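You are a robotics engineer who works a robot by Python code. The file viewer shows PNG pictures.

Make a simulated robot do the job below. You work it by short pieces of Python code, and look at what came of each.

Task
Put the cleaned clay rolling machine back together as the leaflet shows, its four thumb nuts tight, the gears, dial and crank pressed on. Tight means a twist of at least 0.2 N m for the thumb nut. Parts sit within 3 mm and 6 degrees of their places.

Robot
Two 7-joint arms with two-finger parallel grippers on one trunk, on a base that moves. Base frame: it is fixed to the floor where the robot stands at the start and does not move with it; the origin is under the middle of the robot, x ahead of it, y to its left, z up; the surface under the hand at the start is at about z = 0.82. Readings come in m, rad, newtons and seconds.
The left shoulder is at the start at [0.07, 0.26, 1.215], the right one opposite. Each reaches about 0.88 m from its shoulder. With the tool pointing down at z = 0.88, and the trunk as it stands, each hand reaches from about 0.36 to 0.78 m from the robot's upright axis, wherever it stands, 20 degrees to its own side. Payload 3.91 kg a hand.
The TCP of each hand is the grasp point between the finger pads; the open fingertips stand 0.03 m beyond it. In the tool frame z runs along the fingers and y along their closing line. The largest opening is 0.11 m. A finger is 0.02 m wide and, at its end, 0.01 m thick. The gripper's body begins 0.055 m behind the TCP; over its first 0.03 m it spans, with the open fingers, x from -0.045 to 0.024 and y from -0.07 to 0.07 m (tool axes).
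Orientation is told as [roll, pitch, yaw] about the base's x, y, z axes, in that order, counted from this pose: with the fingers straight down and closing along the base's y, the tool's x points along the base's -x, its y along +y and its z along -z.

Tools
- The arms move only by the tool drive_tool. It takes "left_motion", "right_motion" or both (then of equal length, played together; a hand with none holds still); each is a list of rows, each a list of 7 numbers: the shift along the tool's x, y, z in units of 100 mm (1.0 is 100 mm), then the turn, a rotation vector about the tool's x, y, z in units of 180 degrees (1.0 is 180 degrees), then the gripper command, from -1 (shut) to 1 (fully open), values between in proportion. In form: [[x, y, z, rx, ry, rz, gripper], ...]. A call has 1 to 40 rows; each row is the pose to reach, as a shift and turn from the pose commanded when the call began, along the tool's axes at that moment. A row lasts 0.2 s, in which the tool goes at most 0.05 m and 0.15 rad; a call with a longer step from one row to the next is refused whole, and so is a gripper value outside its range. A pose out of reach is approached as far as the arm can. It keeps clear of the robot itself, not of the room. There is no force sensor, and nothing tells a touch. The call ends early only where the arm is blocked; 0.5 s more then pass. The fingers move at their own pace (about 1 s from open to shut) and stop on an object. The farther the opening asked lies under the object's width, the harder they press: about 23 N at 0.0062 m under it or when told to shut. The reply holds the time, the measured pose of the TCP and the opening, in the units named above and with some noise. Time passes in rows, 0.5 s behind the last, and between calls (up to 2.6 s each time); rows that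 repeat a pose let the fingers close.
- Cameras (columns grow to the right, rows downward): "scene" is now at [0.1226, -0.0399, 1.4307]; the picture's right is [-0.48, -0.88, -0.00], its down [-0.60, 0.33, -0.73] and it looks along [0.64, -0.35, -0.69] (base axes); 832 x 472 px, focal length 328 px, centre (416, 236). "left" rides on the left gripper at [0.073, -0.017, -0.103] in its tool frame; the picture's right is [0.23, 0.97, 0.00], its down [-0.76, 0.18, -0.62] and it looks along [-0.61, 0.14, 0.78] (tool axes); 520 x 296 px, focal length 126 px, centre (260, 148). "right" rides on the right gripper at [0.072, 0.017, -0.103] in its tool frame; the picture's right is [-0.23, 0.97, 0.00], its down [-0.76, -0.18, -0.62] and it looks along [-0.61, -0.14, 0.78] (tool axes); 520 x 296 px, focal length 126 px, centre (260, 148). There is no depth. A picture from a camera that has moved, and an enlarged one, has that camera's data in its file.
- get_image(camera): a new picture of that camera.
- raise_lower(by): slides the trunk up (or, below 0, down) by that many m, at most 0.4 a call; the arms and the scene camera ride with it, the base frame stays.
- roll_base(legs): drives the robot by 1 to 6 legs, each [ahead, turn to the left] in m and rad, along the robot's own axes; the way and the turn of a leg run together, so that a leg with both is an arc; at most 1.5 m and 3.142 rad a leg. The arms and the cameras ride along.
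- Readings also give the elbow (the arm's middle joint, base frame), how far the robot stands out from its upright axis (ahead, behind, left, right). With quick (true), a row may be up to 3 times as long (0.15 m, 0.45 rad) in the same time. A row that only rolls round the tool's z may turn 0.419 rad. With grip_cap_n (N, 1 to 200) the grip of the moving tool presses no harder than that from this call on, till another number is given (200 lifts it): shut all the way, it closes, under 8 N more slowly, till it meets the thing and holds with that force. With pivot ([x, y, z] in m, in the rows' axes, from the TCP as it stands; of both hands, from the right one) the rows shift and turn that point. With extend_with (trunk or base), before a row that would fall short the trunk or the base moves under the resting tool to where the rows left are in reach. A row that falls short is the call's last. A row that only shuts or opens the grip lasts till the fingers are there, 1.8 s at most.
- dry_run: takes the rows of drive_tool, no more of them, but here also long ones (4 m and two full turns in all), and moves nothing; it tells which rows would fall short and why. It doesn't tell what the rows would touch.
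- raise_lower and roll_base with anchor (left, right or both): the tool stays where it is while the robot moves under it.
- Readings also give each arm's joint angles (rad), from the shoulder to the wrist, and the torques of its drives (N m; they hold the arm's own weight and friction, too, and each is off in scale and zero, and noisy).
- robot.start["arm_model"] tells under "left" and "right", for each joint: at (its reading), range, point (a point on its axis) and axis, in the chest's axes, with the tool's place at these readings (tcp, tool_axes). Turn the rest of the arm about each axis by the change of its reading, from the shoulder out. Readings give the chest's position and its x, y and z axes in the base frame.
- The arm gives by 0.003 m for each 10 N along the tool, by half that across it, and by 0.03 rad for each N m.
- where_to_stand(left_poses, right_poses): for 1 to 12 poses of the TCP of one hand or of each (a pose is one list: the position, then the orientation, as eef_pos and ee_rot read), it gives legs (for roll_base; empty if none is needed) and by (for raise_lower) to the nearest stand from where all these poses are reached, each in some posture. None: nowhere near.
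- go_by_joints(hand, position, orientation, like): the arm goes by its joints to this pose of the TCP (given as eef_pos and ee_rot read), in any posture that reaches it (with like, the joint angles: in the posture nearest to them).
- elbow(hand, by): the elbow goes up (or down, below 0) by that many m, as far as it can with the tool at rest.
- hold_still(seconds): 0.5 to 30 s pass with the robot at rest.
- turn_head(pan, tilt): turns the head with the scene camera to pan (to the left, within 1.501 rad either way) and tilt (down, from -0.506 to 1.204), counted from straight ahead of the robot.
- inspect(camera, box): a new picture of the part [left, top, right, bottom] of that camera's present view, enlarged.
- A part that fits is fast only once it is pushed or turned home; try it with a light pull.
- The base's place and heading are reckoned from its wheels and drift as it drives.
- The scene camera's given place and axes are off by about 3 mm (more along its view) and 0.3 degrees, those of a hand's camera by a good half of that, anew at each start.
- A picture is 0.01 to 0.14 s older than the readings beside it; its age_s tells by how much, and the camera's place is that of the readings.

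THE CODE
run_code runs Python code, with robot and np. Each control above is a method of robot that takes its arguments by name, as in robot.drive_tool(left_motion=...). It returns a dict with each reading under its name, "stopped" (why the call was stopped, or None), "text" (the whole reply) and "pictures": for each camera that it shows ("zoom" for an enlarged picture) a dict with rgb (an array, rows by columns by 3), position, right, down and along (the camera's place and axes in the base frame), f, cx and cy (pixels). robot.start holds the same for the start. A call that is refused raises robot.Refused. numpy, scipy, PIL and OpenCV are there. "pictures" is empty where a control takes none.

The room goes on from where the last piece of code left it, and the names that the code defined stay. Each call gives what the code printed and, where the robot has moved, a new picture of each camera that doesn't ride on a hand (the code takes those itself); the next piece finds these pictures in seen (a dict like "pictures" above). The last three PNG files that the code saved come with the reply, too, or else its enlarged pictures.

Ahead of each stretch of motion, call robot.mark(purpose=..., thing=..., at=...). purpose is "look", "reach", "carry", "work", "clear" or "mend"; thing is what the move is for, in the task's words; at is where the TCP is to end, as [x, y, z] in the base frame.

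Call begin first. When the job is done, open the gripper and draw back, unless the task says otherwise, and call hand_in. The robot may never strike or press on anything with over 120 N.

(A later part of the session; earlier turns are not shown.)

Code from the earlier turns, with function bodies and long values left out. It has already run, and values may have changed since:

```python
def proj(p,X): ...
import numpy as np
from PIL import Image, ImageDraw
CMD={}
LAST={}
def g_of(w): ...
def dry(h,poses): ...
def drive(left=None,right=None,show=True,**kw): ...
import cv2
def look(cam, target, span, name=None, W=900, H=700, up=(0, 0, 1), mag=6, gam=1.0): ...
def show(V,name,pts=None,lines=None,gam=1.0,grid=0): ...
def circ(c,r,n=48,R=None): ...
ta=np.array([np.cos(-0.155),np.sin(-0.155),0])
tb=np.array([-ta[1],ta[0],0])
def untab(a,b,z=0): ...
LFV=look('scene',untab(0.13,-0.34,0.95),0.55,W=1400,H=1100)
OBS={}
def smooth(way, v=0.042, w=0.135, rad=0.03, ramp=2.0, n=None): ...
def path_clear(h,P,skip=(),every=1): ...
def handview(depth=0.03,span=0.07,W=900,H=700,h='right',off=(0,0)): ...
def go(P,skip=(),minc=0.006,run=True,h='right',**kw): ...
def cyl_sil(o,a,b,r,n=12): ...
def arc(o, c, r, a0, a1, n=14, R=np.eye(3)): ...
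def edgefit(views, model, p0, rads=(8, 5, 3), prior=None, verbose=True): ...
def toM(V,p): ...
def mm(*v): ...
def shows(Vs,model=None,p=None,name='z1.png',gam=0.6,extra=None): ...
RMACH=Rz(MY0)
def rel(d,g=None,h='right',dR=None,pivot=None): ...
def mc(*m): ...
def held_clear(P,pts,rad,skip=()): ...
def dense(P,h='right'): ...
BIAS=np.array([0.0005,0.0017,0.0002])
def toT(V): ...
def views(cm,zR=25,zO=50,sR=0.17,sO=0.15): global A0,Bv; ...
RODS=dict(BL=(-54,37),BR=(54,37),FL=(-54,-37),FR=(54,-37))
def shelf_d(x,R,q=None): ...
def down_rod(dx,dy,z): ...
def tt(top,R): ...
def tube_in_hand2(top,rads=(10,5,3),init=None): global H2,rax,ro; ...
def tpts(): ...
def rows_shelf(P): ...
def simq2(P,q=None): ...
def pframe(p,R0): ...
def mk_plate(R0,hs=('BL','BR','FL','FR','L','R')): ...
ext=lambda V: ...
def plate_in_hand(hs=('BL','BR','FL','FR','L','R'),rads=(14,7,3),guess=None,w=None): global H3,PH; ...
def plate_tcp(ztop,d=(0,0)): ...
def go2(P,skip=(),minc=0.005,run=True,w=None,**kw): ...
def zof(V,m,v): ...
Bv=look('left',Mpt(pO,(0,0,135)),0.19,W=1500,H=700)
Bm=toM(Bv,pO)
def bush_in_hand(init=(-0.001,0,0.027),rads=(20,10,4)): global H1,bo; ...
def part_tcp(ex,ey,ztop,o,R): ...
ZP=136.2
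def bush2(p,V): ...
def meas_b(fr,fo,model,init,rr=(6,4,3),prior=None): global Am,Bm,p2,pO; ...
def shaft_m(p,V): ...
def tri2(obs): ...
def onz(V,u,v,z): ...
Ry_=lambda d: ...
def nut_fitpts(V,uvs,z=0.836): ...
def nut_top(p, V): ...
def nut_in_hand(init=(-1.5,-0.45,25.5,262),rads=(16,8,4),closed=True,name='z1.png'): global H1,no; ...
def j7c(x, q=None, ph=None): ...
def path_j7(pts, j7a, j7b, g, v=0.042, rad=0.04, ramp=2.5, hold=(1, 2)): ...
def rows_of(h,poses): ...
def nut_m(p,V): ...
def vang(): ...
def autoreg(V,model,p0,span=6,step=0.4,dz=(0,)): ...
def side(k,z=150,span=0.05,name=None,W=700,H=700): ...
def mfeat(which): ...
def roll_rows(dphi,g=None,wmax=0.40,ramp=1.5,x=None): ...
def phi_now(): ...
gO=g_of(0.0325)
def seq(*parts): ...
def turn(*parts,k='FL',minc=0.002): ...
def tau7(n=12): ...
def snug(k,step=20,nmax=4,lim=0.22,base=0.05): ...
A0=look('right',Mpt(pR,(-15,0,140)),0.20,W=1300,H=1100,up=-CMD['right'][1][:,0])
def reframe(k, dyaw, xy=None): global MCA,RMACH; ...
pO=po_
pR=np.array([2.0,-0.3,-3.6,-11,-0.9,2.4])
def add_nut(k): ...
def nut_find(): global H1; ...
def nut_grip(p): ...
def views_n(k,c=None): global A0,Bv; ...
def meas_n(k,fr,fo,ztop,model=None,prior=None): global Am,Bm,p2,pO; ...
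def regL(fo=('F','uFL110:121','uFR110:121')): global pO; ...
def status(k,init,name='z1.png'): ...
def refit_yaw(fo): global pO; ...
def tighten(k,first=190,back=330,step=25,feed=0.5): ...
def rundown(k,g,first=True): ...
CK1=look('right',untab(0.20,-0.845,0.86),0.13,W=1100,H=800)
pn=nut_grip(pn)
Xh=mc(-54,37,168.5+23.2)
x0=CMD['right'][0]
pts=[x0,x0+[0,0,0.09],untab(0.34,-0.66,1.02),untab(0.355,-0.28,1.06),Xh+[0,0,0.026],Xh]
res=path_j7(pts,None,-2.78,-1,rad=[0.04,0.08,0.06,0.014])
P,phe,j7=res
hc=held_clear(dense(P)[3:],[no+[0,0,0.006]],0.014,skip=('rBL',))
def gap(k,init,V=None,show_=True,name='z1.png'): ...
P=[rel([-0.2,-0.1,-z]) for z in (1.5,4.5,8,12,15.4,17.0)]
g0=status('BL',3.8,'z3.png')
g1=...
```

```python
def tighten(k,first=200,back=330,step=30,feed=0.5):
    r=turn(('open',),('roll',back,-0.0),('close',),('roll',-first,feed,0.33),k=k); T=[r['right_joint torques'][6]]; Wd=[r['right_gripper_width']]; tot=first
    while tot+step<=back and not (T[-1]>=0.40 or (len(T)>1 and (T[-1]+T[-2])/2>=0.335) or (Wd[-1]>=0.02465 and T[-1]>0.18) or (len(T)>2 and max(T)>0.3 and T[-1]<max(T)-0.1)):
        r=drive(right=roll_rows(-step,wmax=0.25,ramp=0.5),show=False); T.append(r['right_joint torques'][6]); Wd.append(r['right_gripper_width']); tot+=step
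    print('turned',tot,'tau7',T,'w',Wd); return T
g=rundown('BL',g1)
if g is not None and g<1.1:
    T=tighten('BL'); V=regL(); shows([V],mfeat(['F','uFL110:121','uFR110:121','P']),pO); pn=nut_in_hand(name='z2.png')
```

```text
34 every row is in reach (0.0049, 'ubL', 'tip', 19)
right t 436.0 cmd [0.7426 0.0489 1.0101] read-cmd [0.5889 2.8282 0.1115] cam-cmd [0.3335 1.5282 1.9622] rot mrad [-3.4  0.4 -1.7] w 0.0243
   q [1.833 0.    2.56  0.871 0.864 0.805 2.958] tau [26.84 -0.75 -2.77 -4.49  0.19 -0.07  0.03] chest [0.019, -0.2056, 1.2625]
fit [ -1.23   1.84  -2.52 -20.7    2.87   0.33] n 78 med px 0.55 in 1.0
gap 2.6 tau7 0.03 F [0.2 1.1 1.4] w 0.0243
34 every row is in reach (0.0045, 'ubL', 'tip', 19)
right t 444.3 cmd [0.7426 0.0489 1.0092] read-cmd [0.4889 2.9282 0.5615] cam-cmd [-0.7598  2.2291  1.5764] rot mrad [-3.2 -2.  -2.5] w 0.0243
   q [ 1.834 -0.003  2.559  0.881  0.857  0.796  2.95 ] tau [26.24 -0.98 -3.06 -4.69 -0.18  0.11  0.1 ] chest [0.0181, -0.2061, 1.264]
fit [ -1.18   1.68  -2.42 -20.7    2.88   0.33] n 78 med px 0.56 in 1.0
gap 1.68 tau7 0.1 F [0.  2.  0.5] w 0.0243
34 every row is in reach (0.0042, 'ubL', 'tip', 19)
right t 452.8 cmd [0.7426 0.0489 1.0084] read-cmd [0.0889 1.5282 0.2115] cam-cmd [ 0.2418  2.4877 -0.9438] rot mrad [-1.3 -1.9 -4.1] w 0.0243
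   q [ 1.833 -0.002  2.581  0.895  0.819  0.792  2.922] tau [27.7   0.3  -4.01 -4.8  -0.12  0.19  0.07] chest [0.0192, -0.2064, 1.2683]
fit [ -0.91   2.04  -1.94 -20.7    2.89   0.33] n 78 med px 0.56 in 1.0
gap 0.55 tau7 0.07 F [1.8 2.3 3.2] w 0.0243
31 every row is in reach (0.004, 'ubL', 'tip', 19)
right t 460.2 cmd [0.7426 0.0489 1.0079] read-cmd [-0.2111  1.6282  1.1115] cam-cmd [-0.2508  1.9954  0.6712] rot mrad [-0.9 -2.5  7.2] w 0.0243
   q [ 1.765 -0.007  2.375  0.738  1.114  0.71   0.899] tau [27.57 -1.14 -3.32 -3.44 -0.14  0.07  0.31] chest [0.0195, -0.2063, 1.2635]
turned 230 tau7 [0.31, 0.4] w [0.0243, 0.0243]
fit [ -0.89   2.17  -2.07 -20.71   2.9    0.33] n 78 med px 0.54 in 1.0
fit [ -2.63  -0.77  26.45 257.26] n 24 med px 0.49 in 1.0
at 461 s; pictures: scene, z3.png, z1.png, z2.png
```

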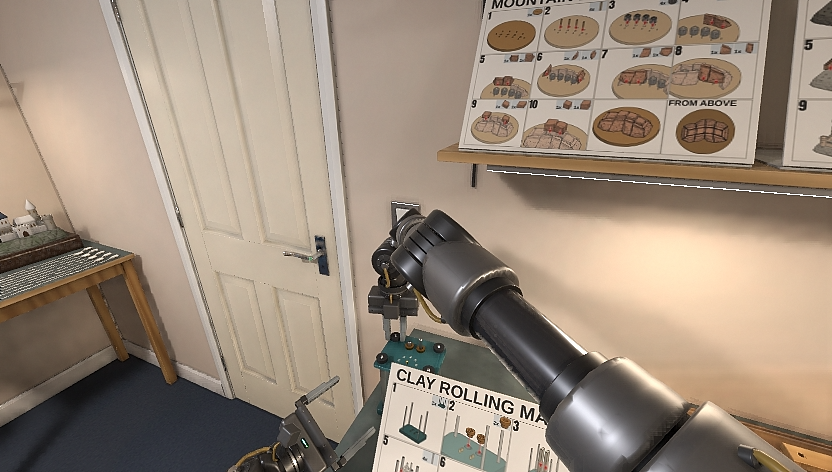

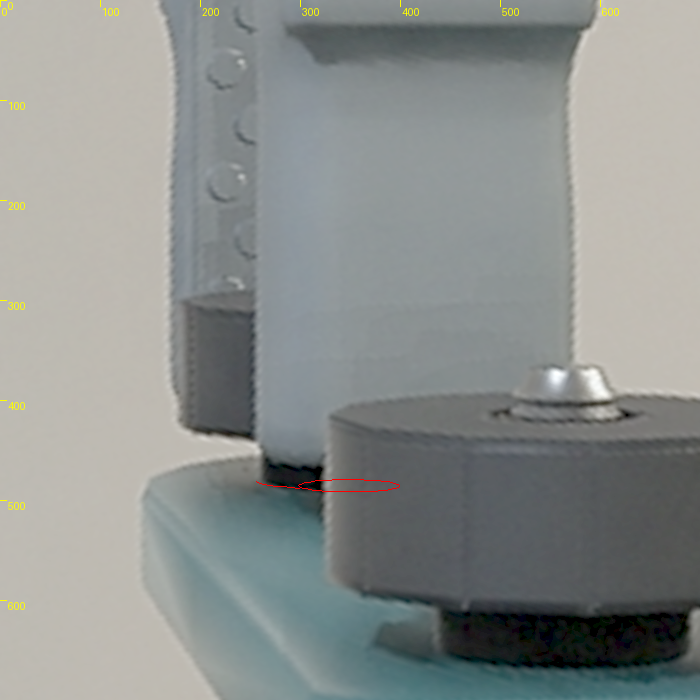

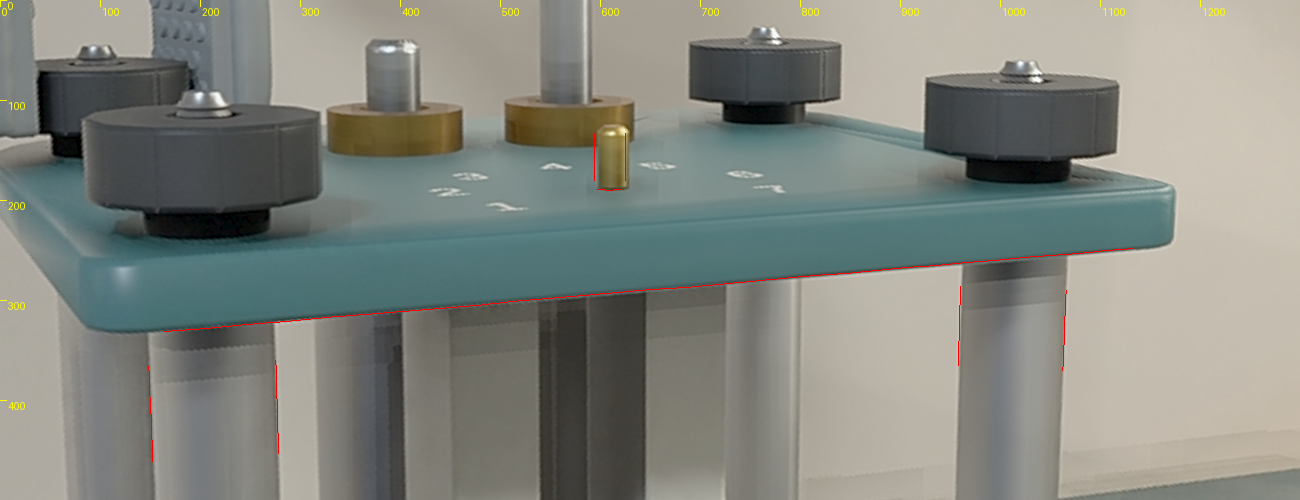

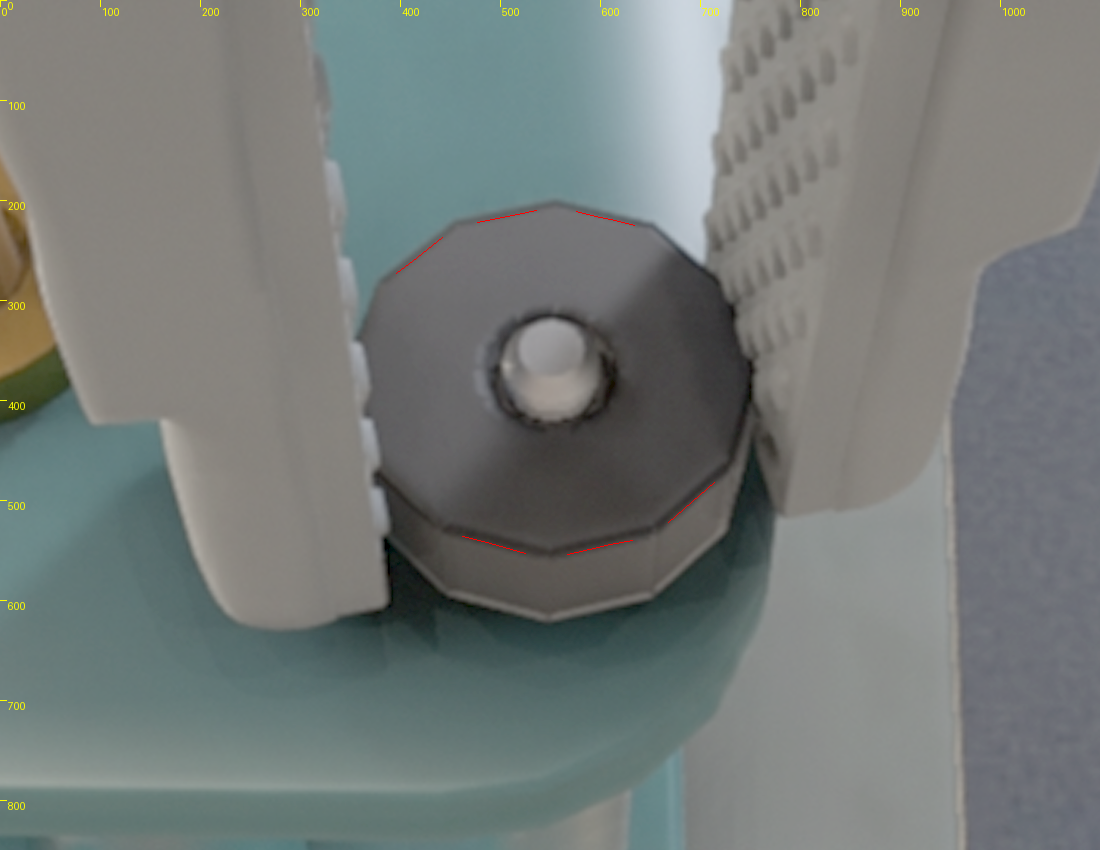

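```python
print(type(LFV), LFV.keys() if isinstance(LFV,dict) else '')
for n in ('LFV','Za','Zb','Z1','Z2','Z3','VL2'):
    O=globals()[n]
    print(n, O['rgb'].shape if isinstance(O,dict) and 'rgb' in O else type(O))
Image.fromarray(LFV['rgb']).save('z1.png')
```

```text
<class 'dict'> dict_keys(['position', 'along', 'right', 'down', 'f', 'cx', 'cy', 'W', 'H', 'rgb', 'cam', 'src'])
LFV (1100, 1400, 3)
Za (472, 832, 3)
Zb (472, 832, 3)
Z1 (296, 520, 3)
Z2 (296, 520, 3)
Z3 (296, 520, 3)
VL2 (1000, 1100, 3)
at 461 s; pictures: z1.png
```

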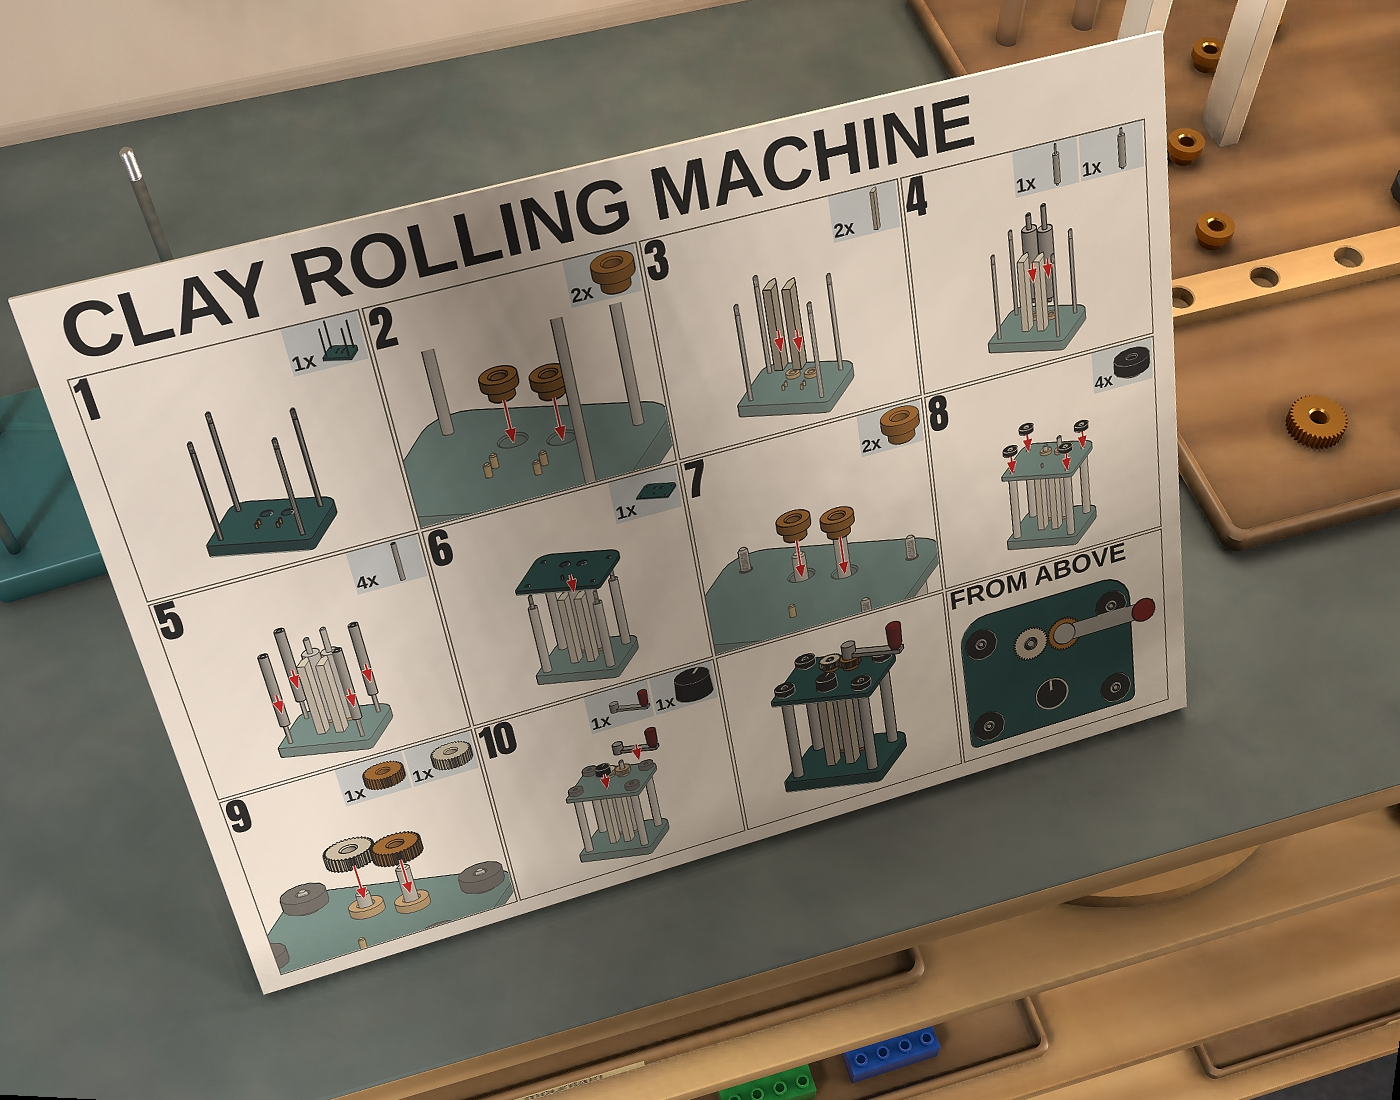

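```python
srcp=np.float32([[981,644],[1110,604],[1115,688],[989,726]]); sc_=5
dst=np.float32([[450+x_*sc_,400-y*sc_] for x_,y in ((-54,37),(54,37),(54,-37),(-54,-37))])
Hm=cv2.getPerspectiveTransform(srcp,dst); im=cv2.warpPerspective(LFV['rgb'],Hm,(1000,750),flags=cv2.INTER_CUBIC)
im=Image.fromarray((255*(im/255.)**0.6).astype(np.uint8)); d=ImageDraw.Draw(im); d.line([(0,275),(1000,275)],fill='red'); d.line([(450,0),(450,750)],fill='red'); im.save('z1.png')
Image.fromarray((255*(LFV['rgb'][590:880,540:940]/255.)**0.6).astype(np.uint8)).resize((1600,1160),Image.BICUBIC).save('z2.png')
```

```text
at 461 s; pictures: z1.png, z2.png
```

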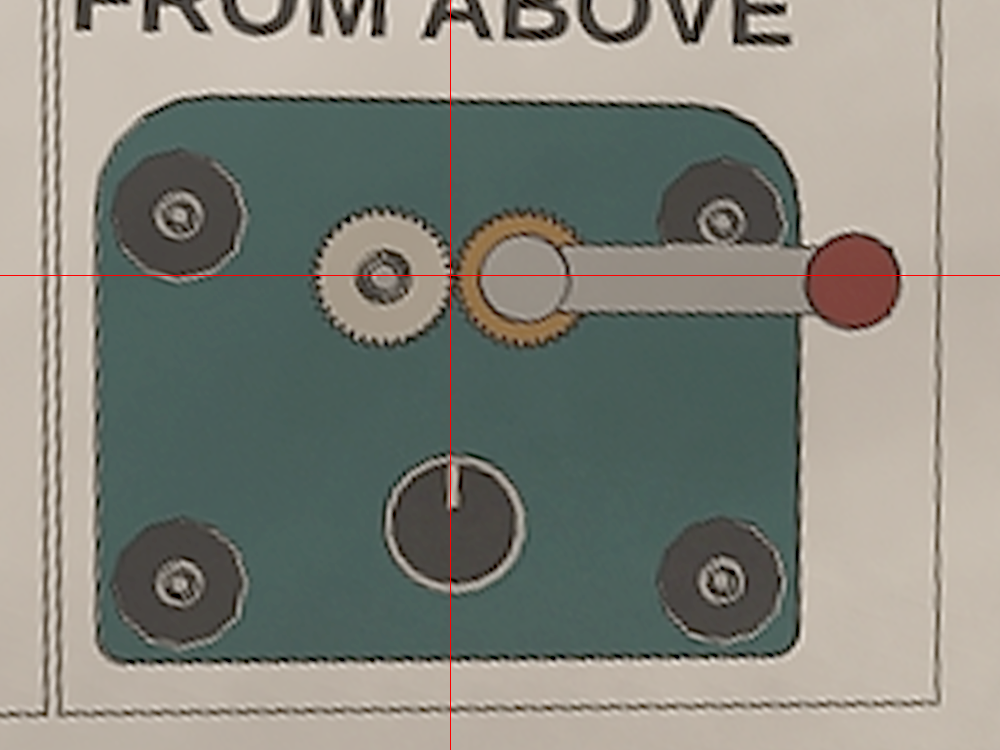

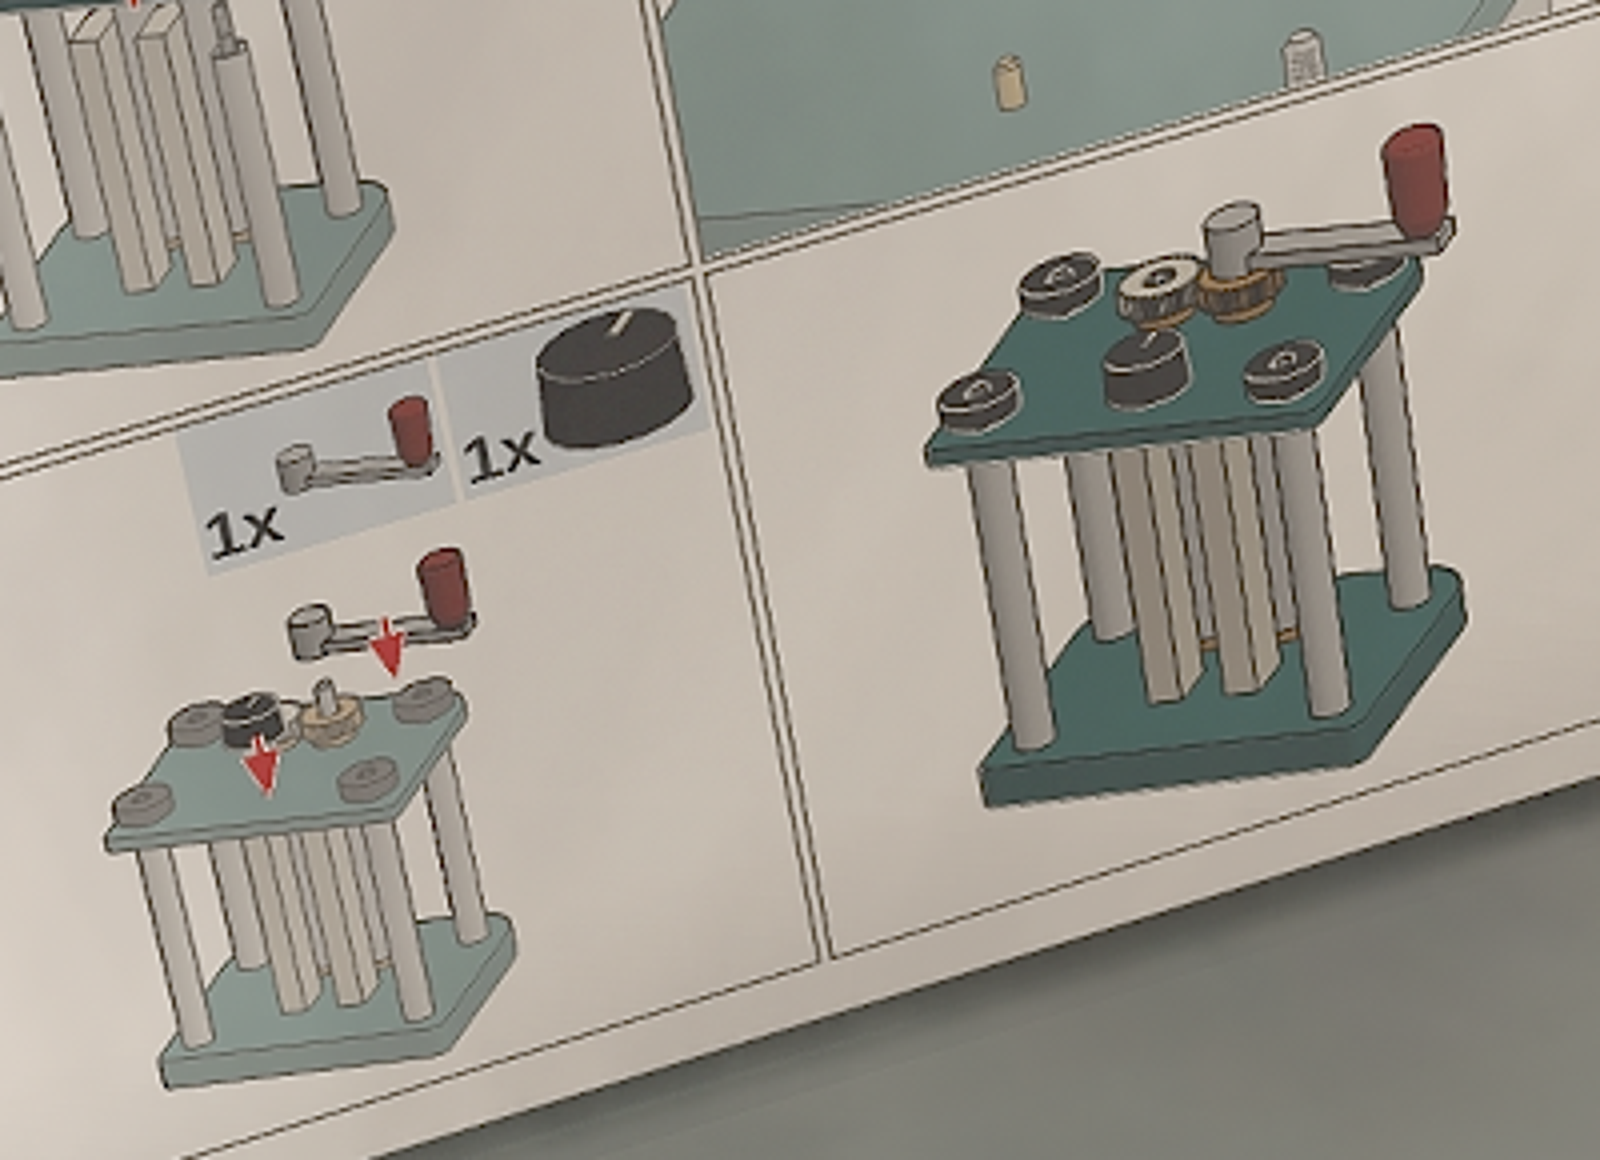

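```python
dy_=refit_yaw(['F','uFL105:121','uFR105:121','uBL100:112']); print(dy_)
dy_=float(np.clip(dy_,-0.012,0.003)); reframe('BL',dy_); pR[3]+=dy_*1e3; add_nut('BL')
PHM=np.degrees(np.arctan2(RMACH[:,1]@tb,RMACH[:,1]@ta)); print('machine yaw in table frame',PHM); RTm=Ry_(90+PHM)
x0,R0_,_=CMD['right']; XG=untab(0.1935,-0.6831,0.8594)-BIAS*[1,1,0]; gG=g_of(0.041)
way=[(x0,R0_,gO),(x0+[0,0,0.06],R0_,gO),(untab(0.345,-0.32,1.06),Ry_(25),gG),(untab(0.31,-0.62,1.02),Ry_(38),gG),(XG+[0,0,0.07],Ry_(45),gG),(XG,Ry_(45),gG)]
P=smooth(way,rad=[0.016,0.06,0.06,0.028],ramp=2.5)
print(path_clear('right',dense(P),skip=('top','nBL','rBL','uBL')),path_clear('right',dense(P)[8:],skip=('top','nBL','rBL','uBL','gearB')))
robot.mark(purpose='clear',thing='thumb nut',at=[float(v) for v in x0+[0,0,0.06]])
drive(right=[way[0]],show=False); print('idle tau7',LAST['right_joint torques'][6])
robot.mark(purpose='reach',thing='brass gear',at=[float(v) for v in XG])
r=go(P,skip=('top','nBL','rBL','uBL','gearB'),minc=0.003)
if r: H1=handview(0.028,0.07,W=1100,H=850); shows([H1],gam=0.6)
```

```text
fit [ -0.89   2.17  -2.05 -20.71   2.91   0.33] n 78 med px 0.55 in 1.0
fit [ -0.5    1.77  -2.17 -26.46   2.92   0.33] n 94 med px 0.37 in 1.0
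-0.005746254834534263
shift [-0.36  0.46  0.  ]
machine yaw in table frame 1.9987534907345847
(0.0045, 'gearB', 'tip', 123) (0.0206, 'rim', 'tip', 116)
idle tau7 0.08
23 rows (0.0094, 'ubL', 'tip', 0) {'q': array([ 1.5 ,  0.93,  2.22,  2.19,  1.09, -0.37, -1.31]), 'err': np.float64(0.0), 'leaf': np.float64(0.068), 'shelf': np.float64(0.02), 'marg': np.float64(0.17)} every row is in reach
right t 466.9 cmd [ 0.4652 -0.5515  0.8594] read-cmd [ 1.5768  2.3832 -2.7   ] cam-cmd [ 2.3106  2.3977 -0.0045] rot mrad [ 0.5 -2.8 -2.5] w 0.0411
   q [ 1.63   0.977  2.21   2.208  0.97  -0.358 -1.325] tau [ 4.87 -2.2  -5.06  2.9   0.11 -0.19  0.07] chest [0.0192, -0.2064, 1.262]
at 467 s; pictures: scene, z2.png, z1.png
```

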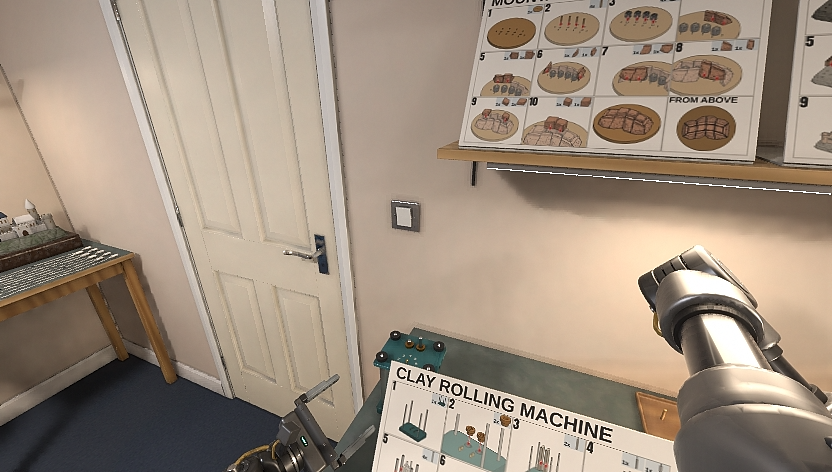

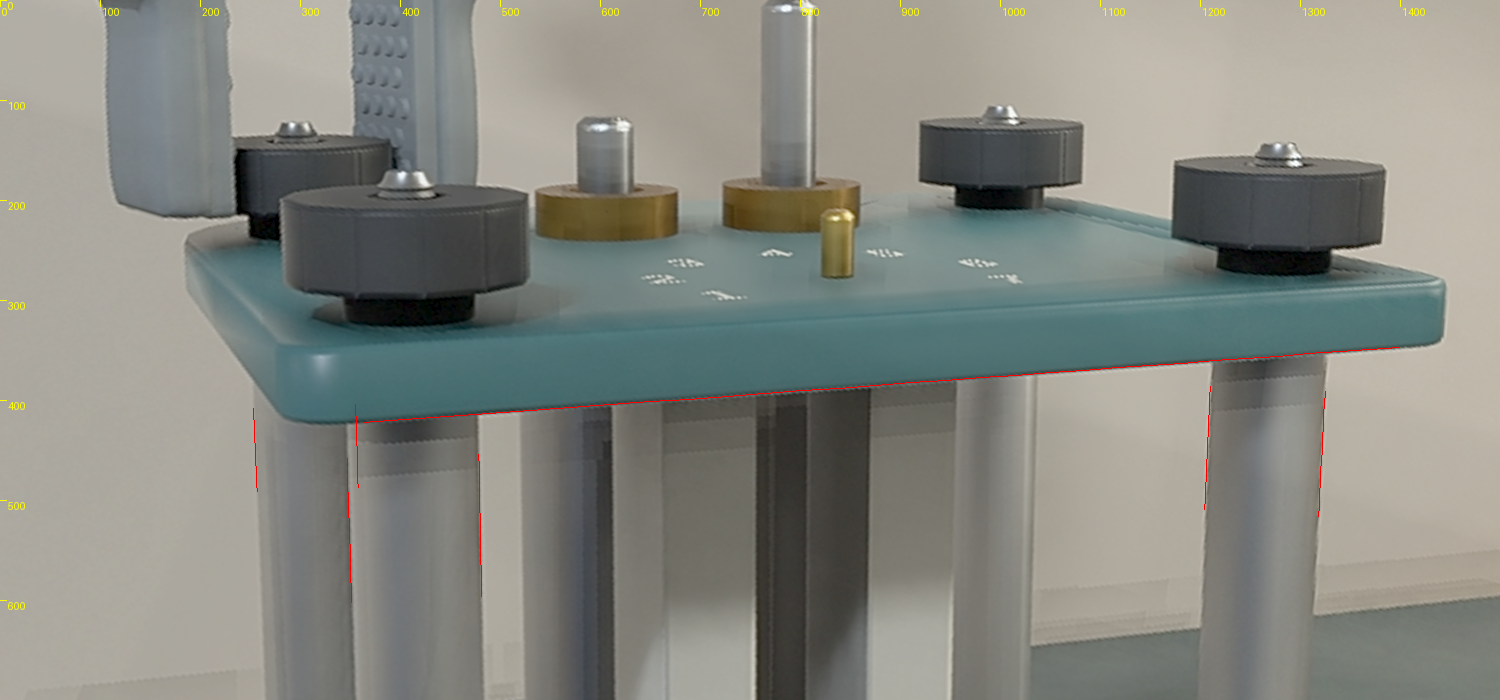

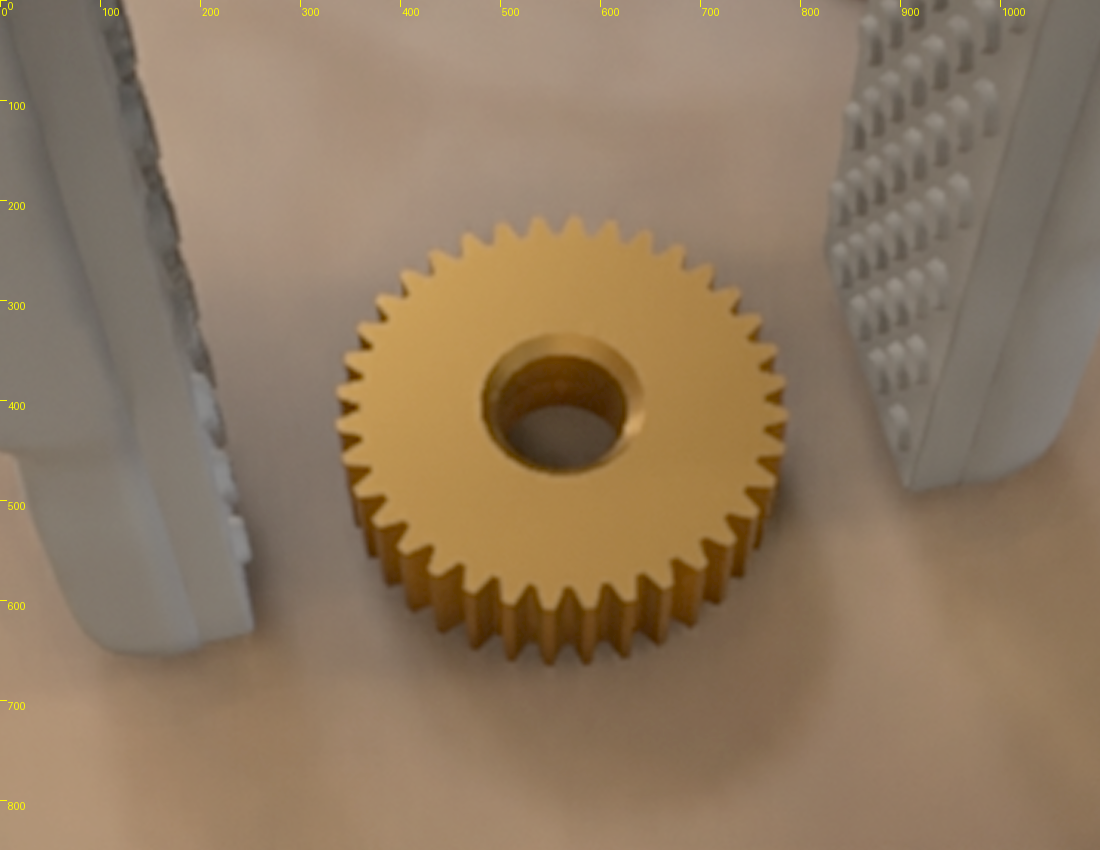

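```python
def bore(p,V): return [arc(V['position'],mm(*p[:3]),p[3]*1e-3,0,350,28)]
def gear_find(z=26.0,guess=None,name='z1.png'):
    global H1
    H1=handview(0.028,0.07,W=1100,H=850); T_=toT(H1); p=np.array([*(guess or (-1.5,-0.6)),z,5.18])
    mdl_=lambda q,V:bore([q[0],q[1],q[2],5.18],V); p[:3]=autoreg(T_,mdl_,p[:3],span=3.5,step=0.2)
    p=edgefit([T_],bore,p,rads=(6,4),prior=[3,3,0.01,0.3]); shows([T_],bore,p,name=name,extra=lambda V:[circ(mm(*p[:3]),.0144),arc(V['position'],mm(p[0],p[1],p[2]+9),.0144,-60,60)]); return p
pg=gear_find()
x,R,g=CMD['right']; x=x+R@mm(pg[0]+1.6,pg[1]+0.5,0)
if np.hypot(pg[0]+1.6,pg[1]+0.5)<4:
    drive(right=[(x,R,g_of(0.035)),(x,R,-1)],show=False); print(LAST['right_gripper_width']); pg=gear_find(name='z2.png')
```

```text
fit [-0.27 -0.93 26.    5.14] n 27 med px 0.41 in 1.0
0.0256
fit [-0.92 -0.51 26.    5.16] n 27 med px 0.24 in 1.0
at 468 s; pictures: scene, z1.png, z2.png
```

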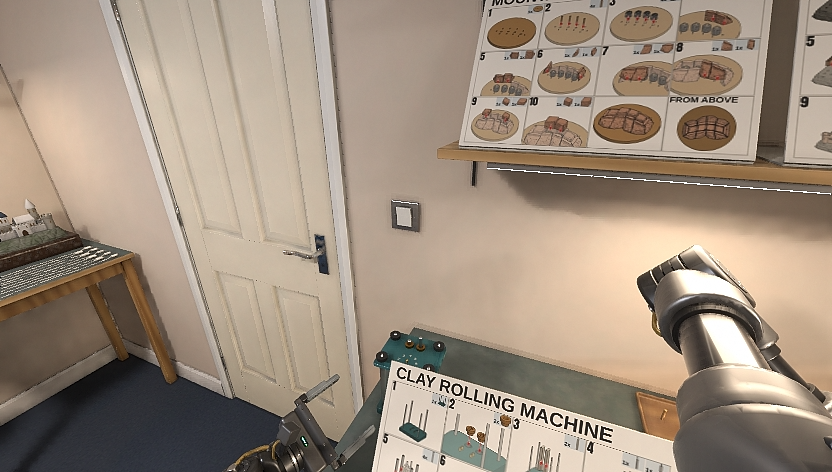

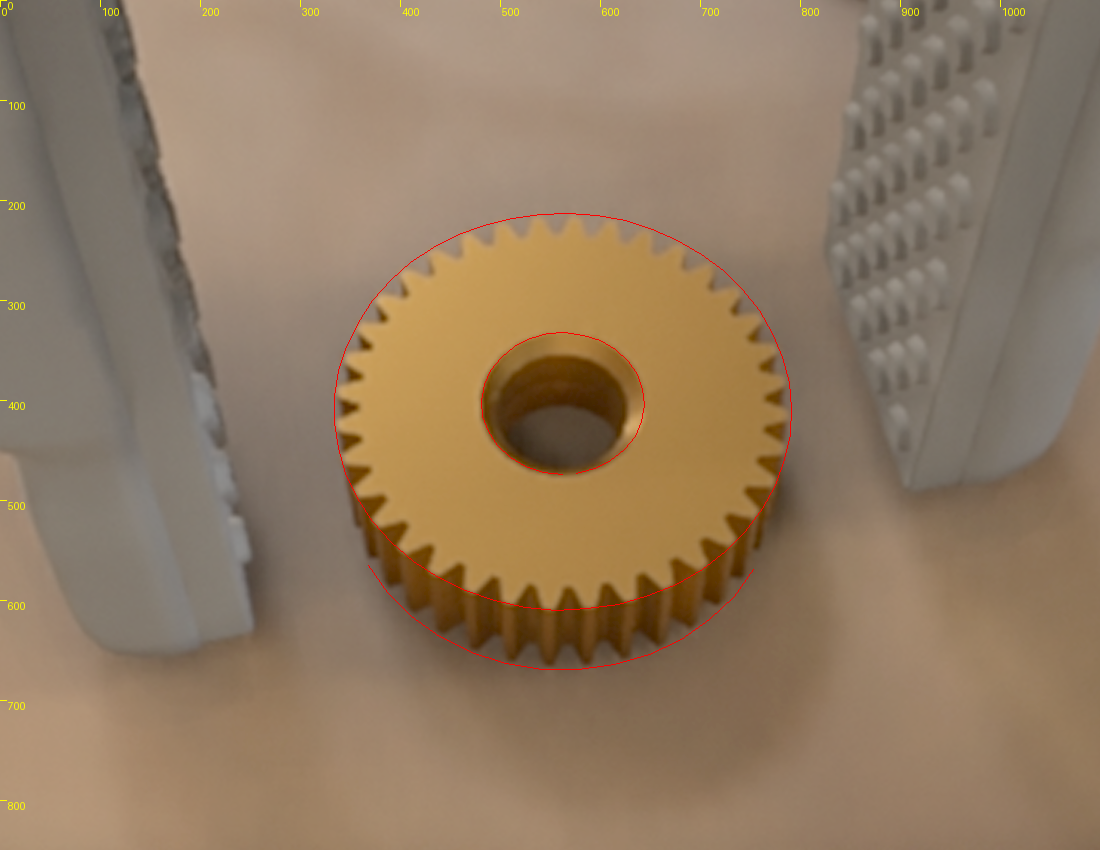

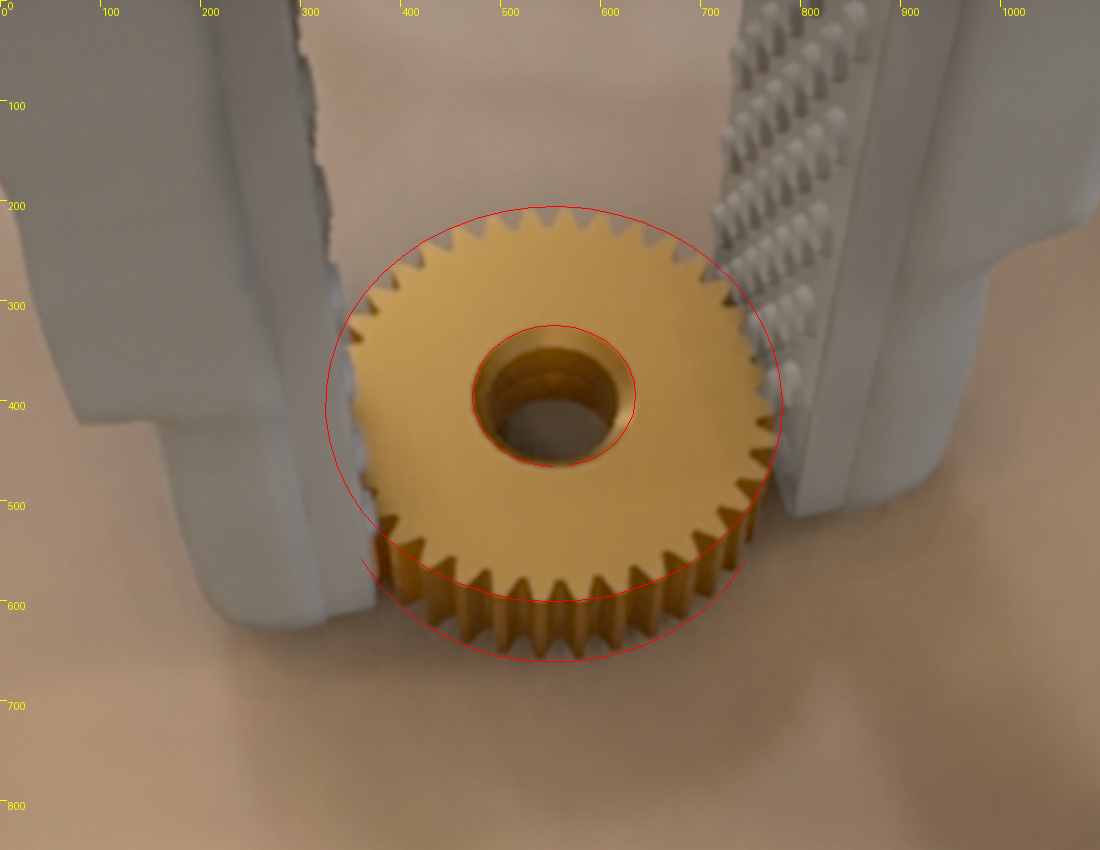

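```python
OBS.pop('gearB'); go_t=mm(pg[0],0,26)
def part_tcp(ex,ey,ztop,o,R): return mc(ex,ey,ztop)-R@(np.array([o[0]+0.0016,0,o[2]-0.0005]))
x0,R0_,_=CMD['right']; Xh=part_tcp(14.2,25,180.5,go_t,RTm)
way=[CMD['right'],(x0+[0,0,0.08],R0_,-1),(untab(0.335,-0.58,1.02),Ry_(62),-1),(untab(0.36,-0.30,1.048),RTm,-1),(Xh+[0,0,0.014],RTm,-1),(Xh,RTm,-1)]
P=smooth(way,rad=[0.04,0.07,0.06,0.01],ramp=2.5)
hc=held_clear(dense(P)[3:],[go_t+mm(11*np.cos(t),11*np.sin(t),4) for t in np.arange(0,6.3,.5)],0.005,skip=('roR',)); print(hc)
if hc[0]>0.004:
    robot.mark(purpose='carry',thing='brass gear',at=[float(v) for v in part_tcp(14,25,150.5,go_t,RTm)])
    r=go2(P,skip=('roR',))
    if r:
        rH=dict(LAST); regL(); views((14,25),zR=150,zO=160,sR=0.17,sO=0.11); shows([A0,Bv],name='z2.png')
```

```text
(0.0231, 'roL', 103)
20 rows (0.0268, 'rim', 'tip', 0) {'q': array([ 1.9 , -0.14,  2.15,  1.22,  1.17,  0.48, -0.16]), 'err': np.float64(0.0), 'leaf': np.float64(0.076), 'shelf': np.float64(0.034), 'marg': np.float64(0.17)} every row is in reach
right t 472.1 cmd [ 0.7224 -0.0181  1.0425] read-cmd [-1.1443  1.8707 -0.5385] cam-cmd [-0.329   2.5309 -1.2609] rot mrad [ 7.7 -3.7  3.4] w 0.0256
   q [ 1.892 -0.147  2.161  1.227  1.159  0.471 -0.173] tau [26.09 -1.7  -6.32 -2.43  0.07 -0.21  0.03] chest [0.0203, -0.2065, 1.2666]
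fit [  0.41   0.65  -2.66 -26.46   2.94   0.33] n 78 med px 0.41 in 1.0
at 472 s; pictures: scene, z2.png
```

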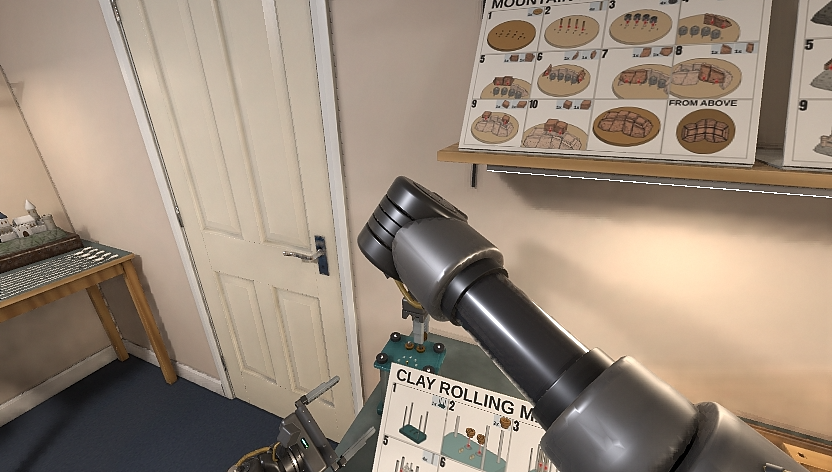

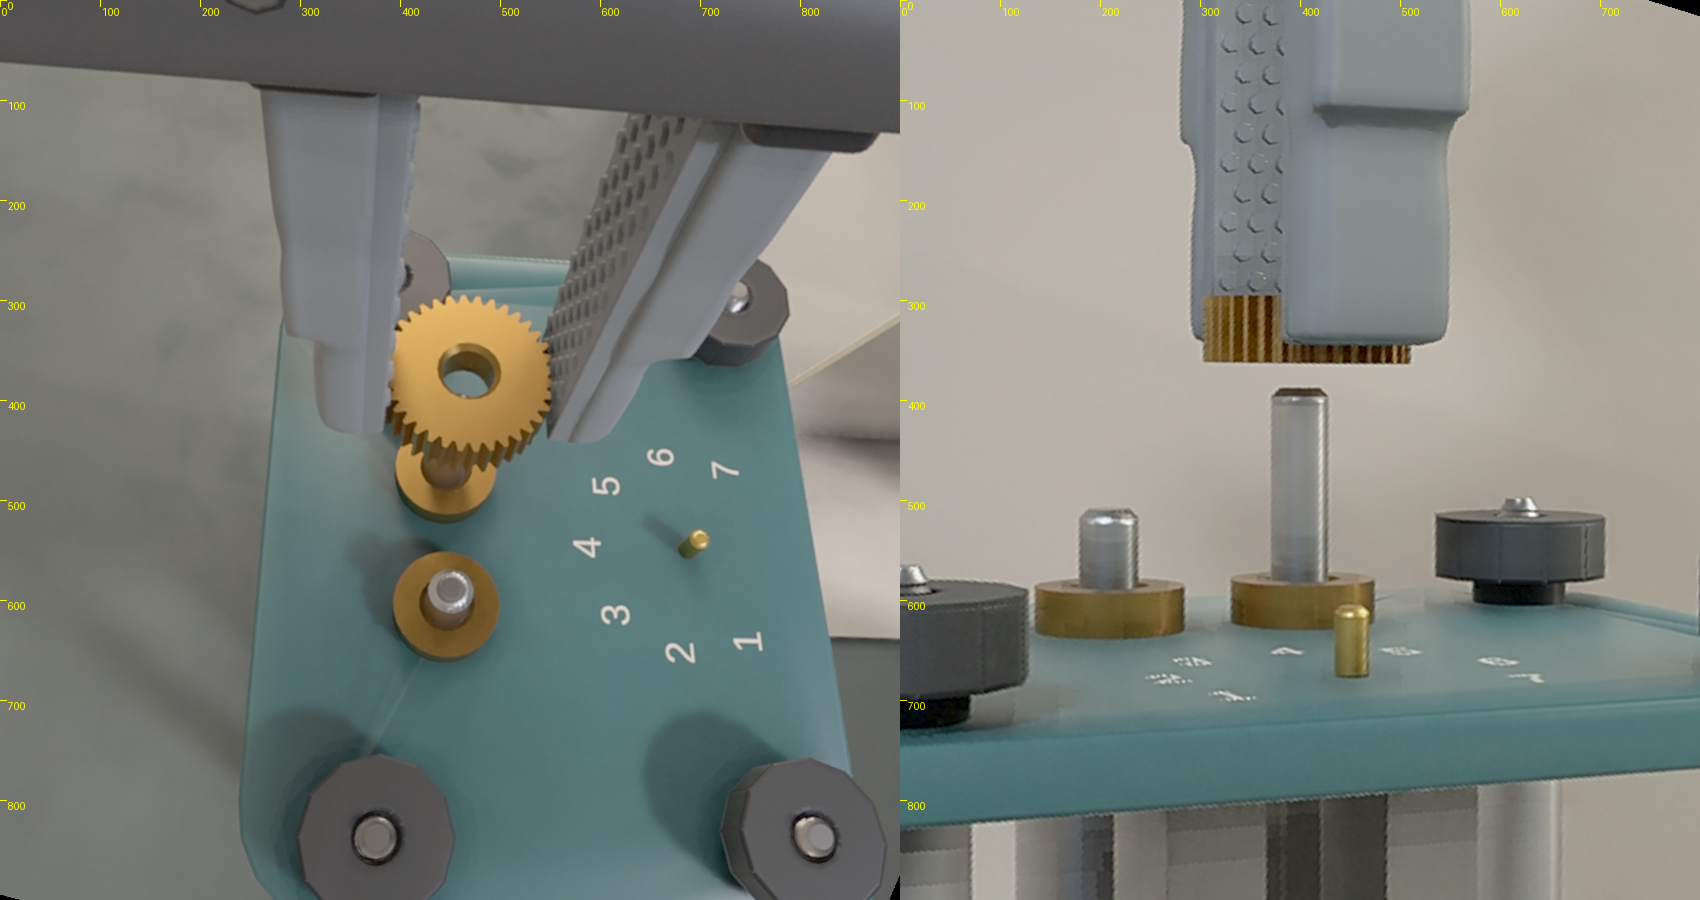

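```python
def gear_m(p,V):
    c=mm(*p[:3]); o=V['position']; z=mm(0,0,1)
    if V['cam']=='right': return [arc(o,c,.00515,0,350,24)]
    return [arc(o,c-z*9,0.0141,-70,70,14)]+cyl_sil(o,c-z*8.6,c-z*6.8,0.0142,4)
def shaft_m(p,V):
    if V['cam']=='right': return cyl_sil(V['position'],mm(p[0],p[1],143),mm(p[0],p[1],147),.004,5)
    return cyl_sil(V['position'],mm(p[0],p[1],144),mm(p[0],p[1],165 if p[0]>0 else 150),.004,10)
pt=meas_n((14,25),['UL','UR','P','TBL','TFL'],['P'],180.8,model=gear_m)
ps_=edgefit([Am,Bm],shaft_m,[14,25],rads=(6,4,3),prior=[.5,.5]); shows([Am,Bm],shaft_m,ps_,name='z2.png',extra=lambda V:gear_m(pt,V))
```

```text
fit [  1.85  -0.71  -3.93 -26.09  -0.9    2.4 ] n 75 med px 0.66 in 1.0
fit [  0.31   0.18  -2.62 -26.46   2.94   0.33] n 15 med px 0.33 in 1.0
fit [   13.94    25.12   180.94 -2879.79] n 46 med px 0.52 in 1.0
fit [13.67 25.41] n 30 med px 0.57 in 1.0
at 472 s; pictures: z1.png, z2.png
```

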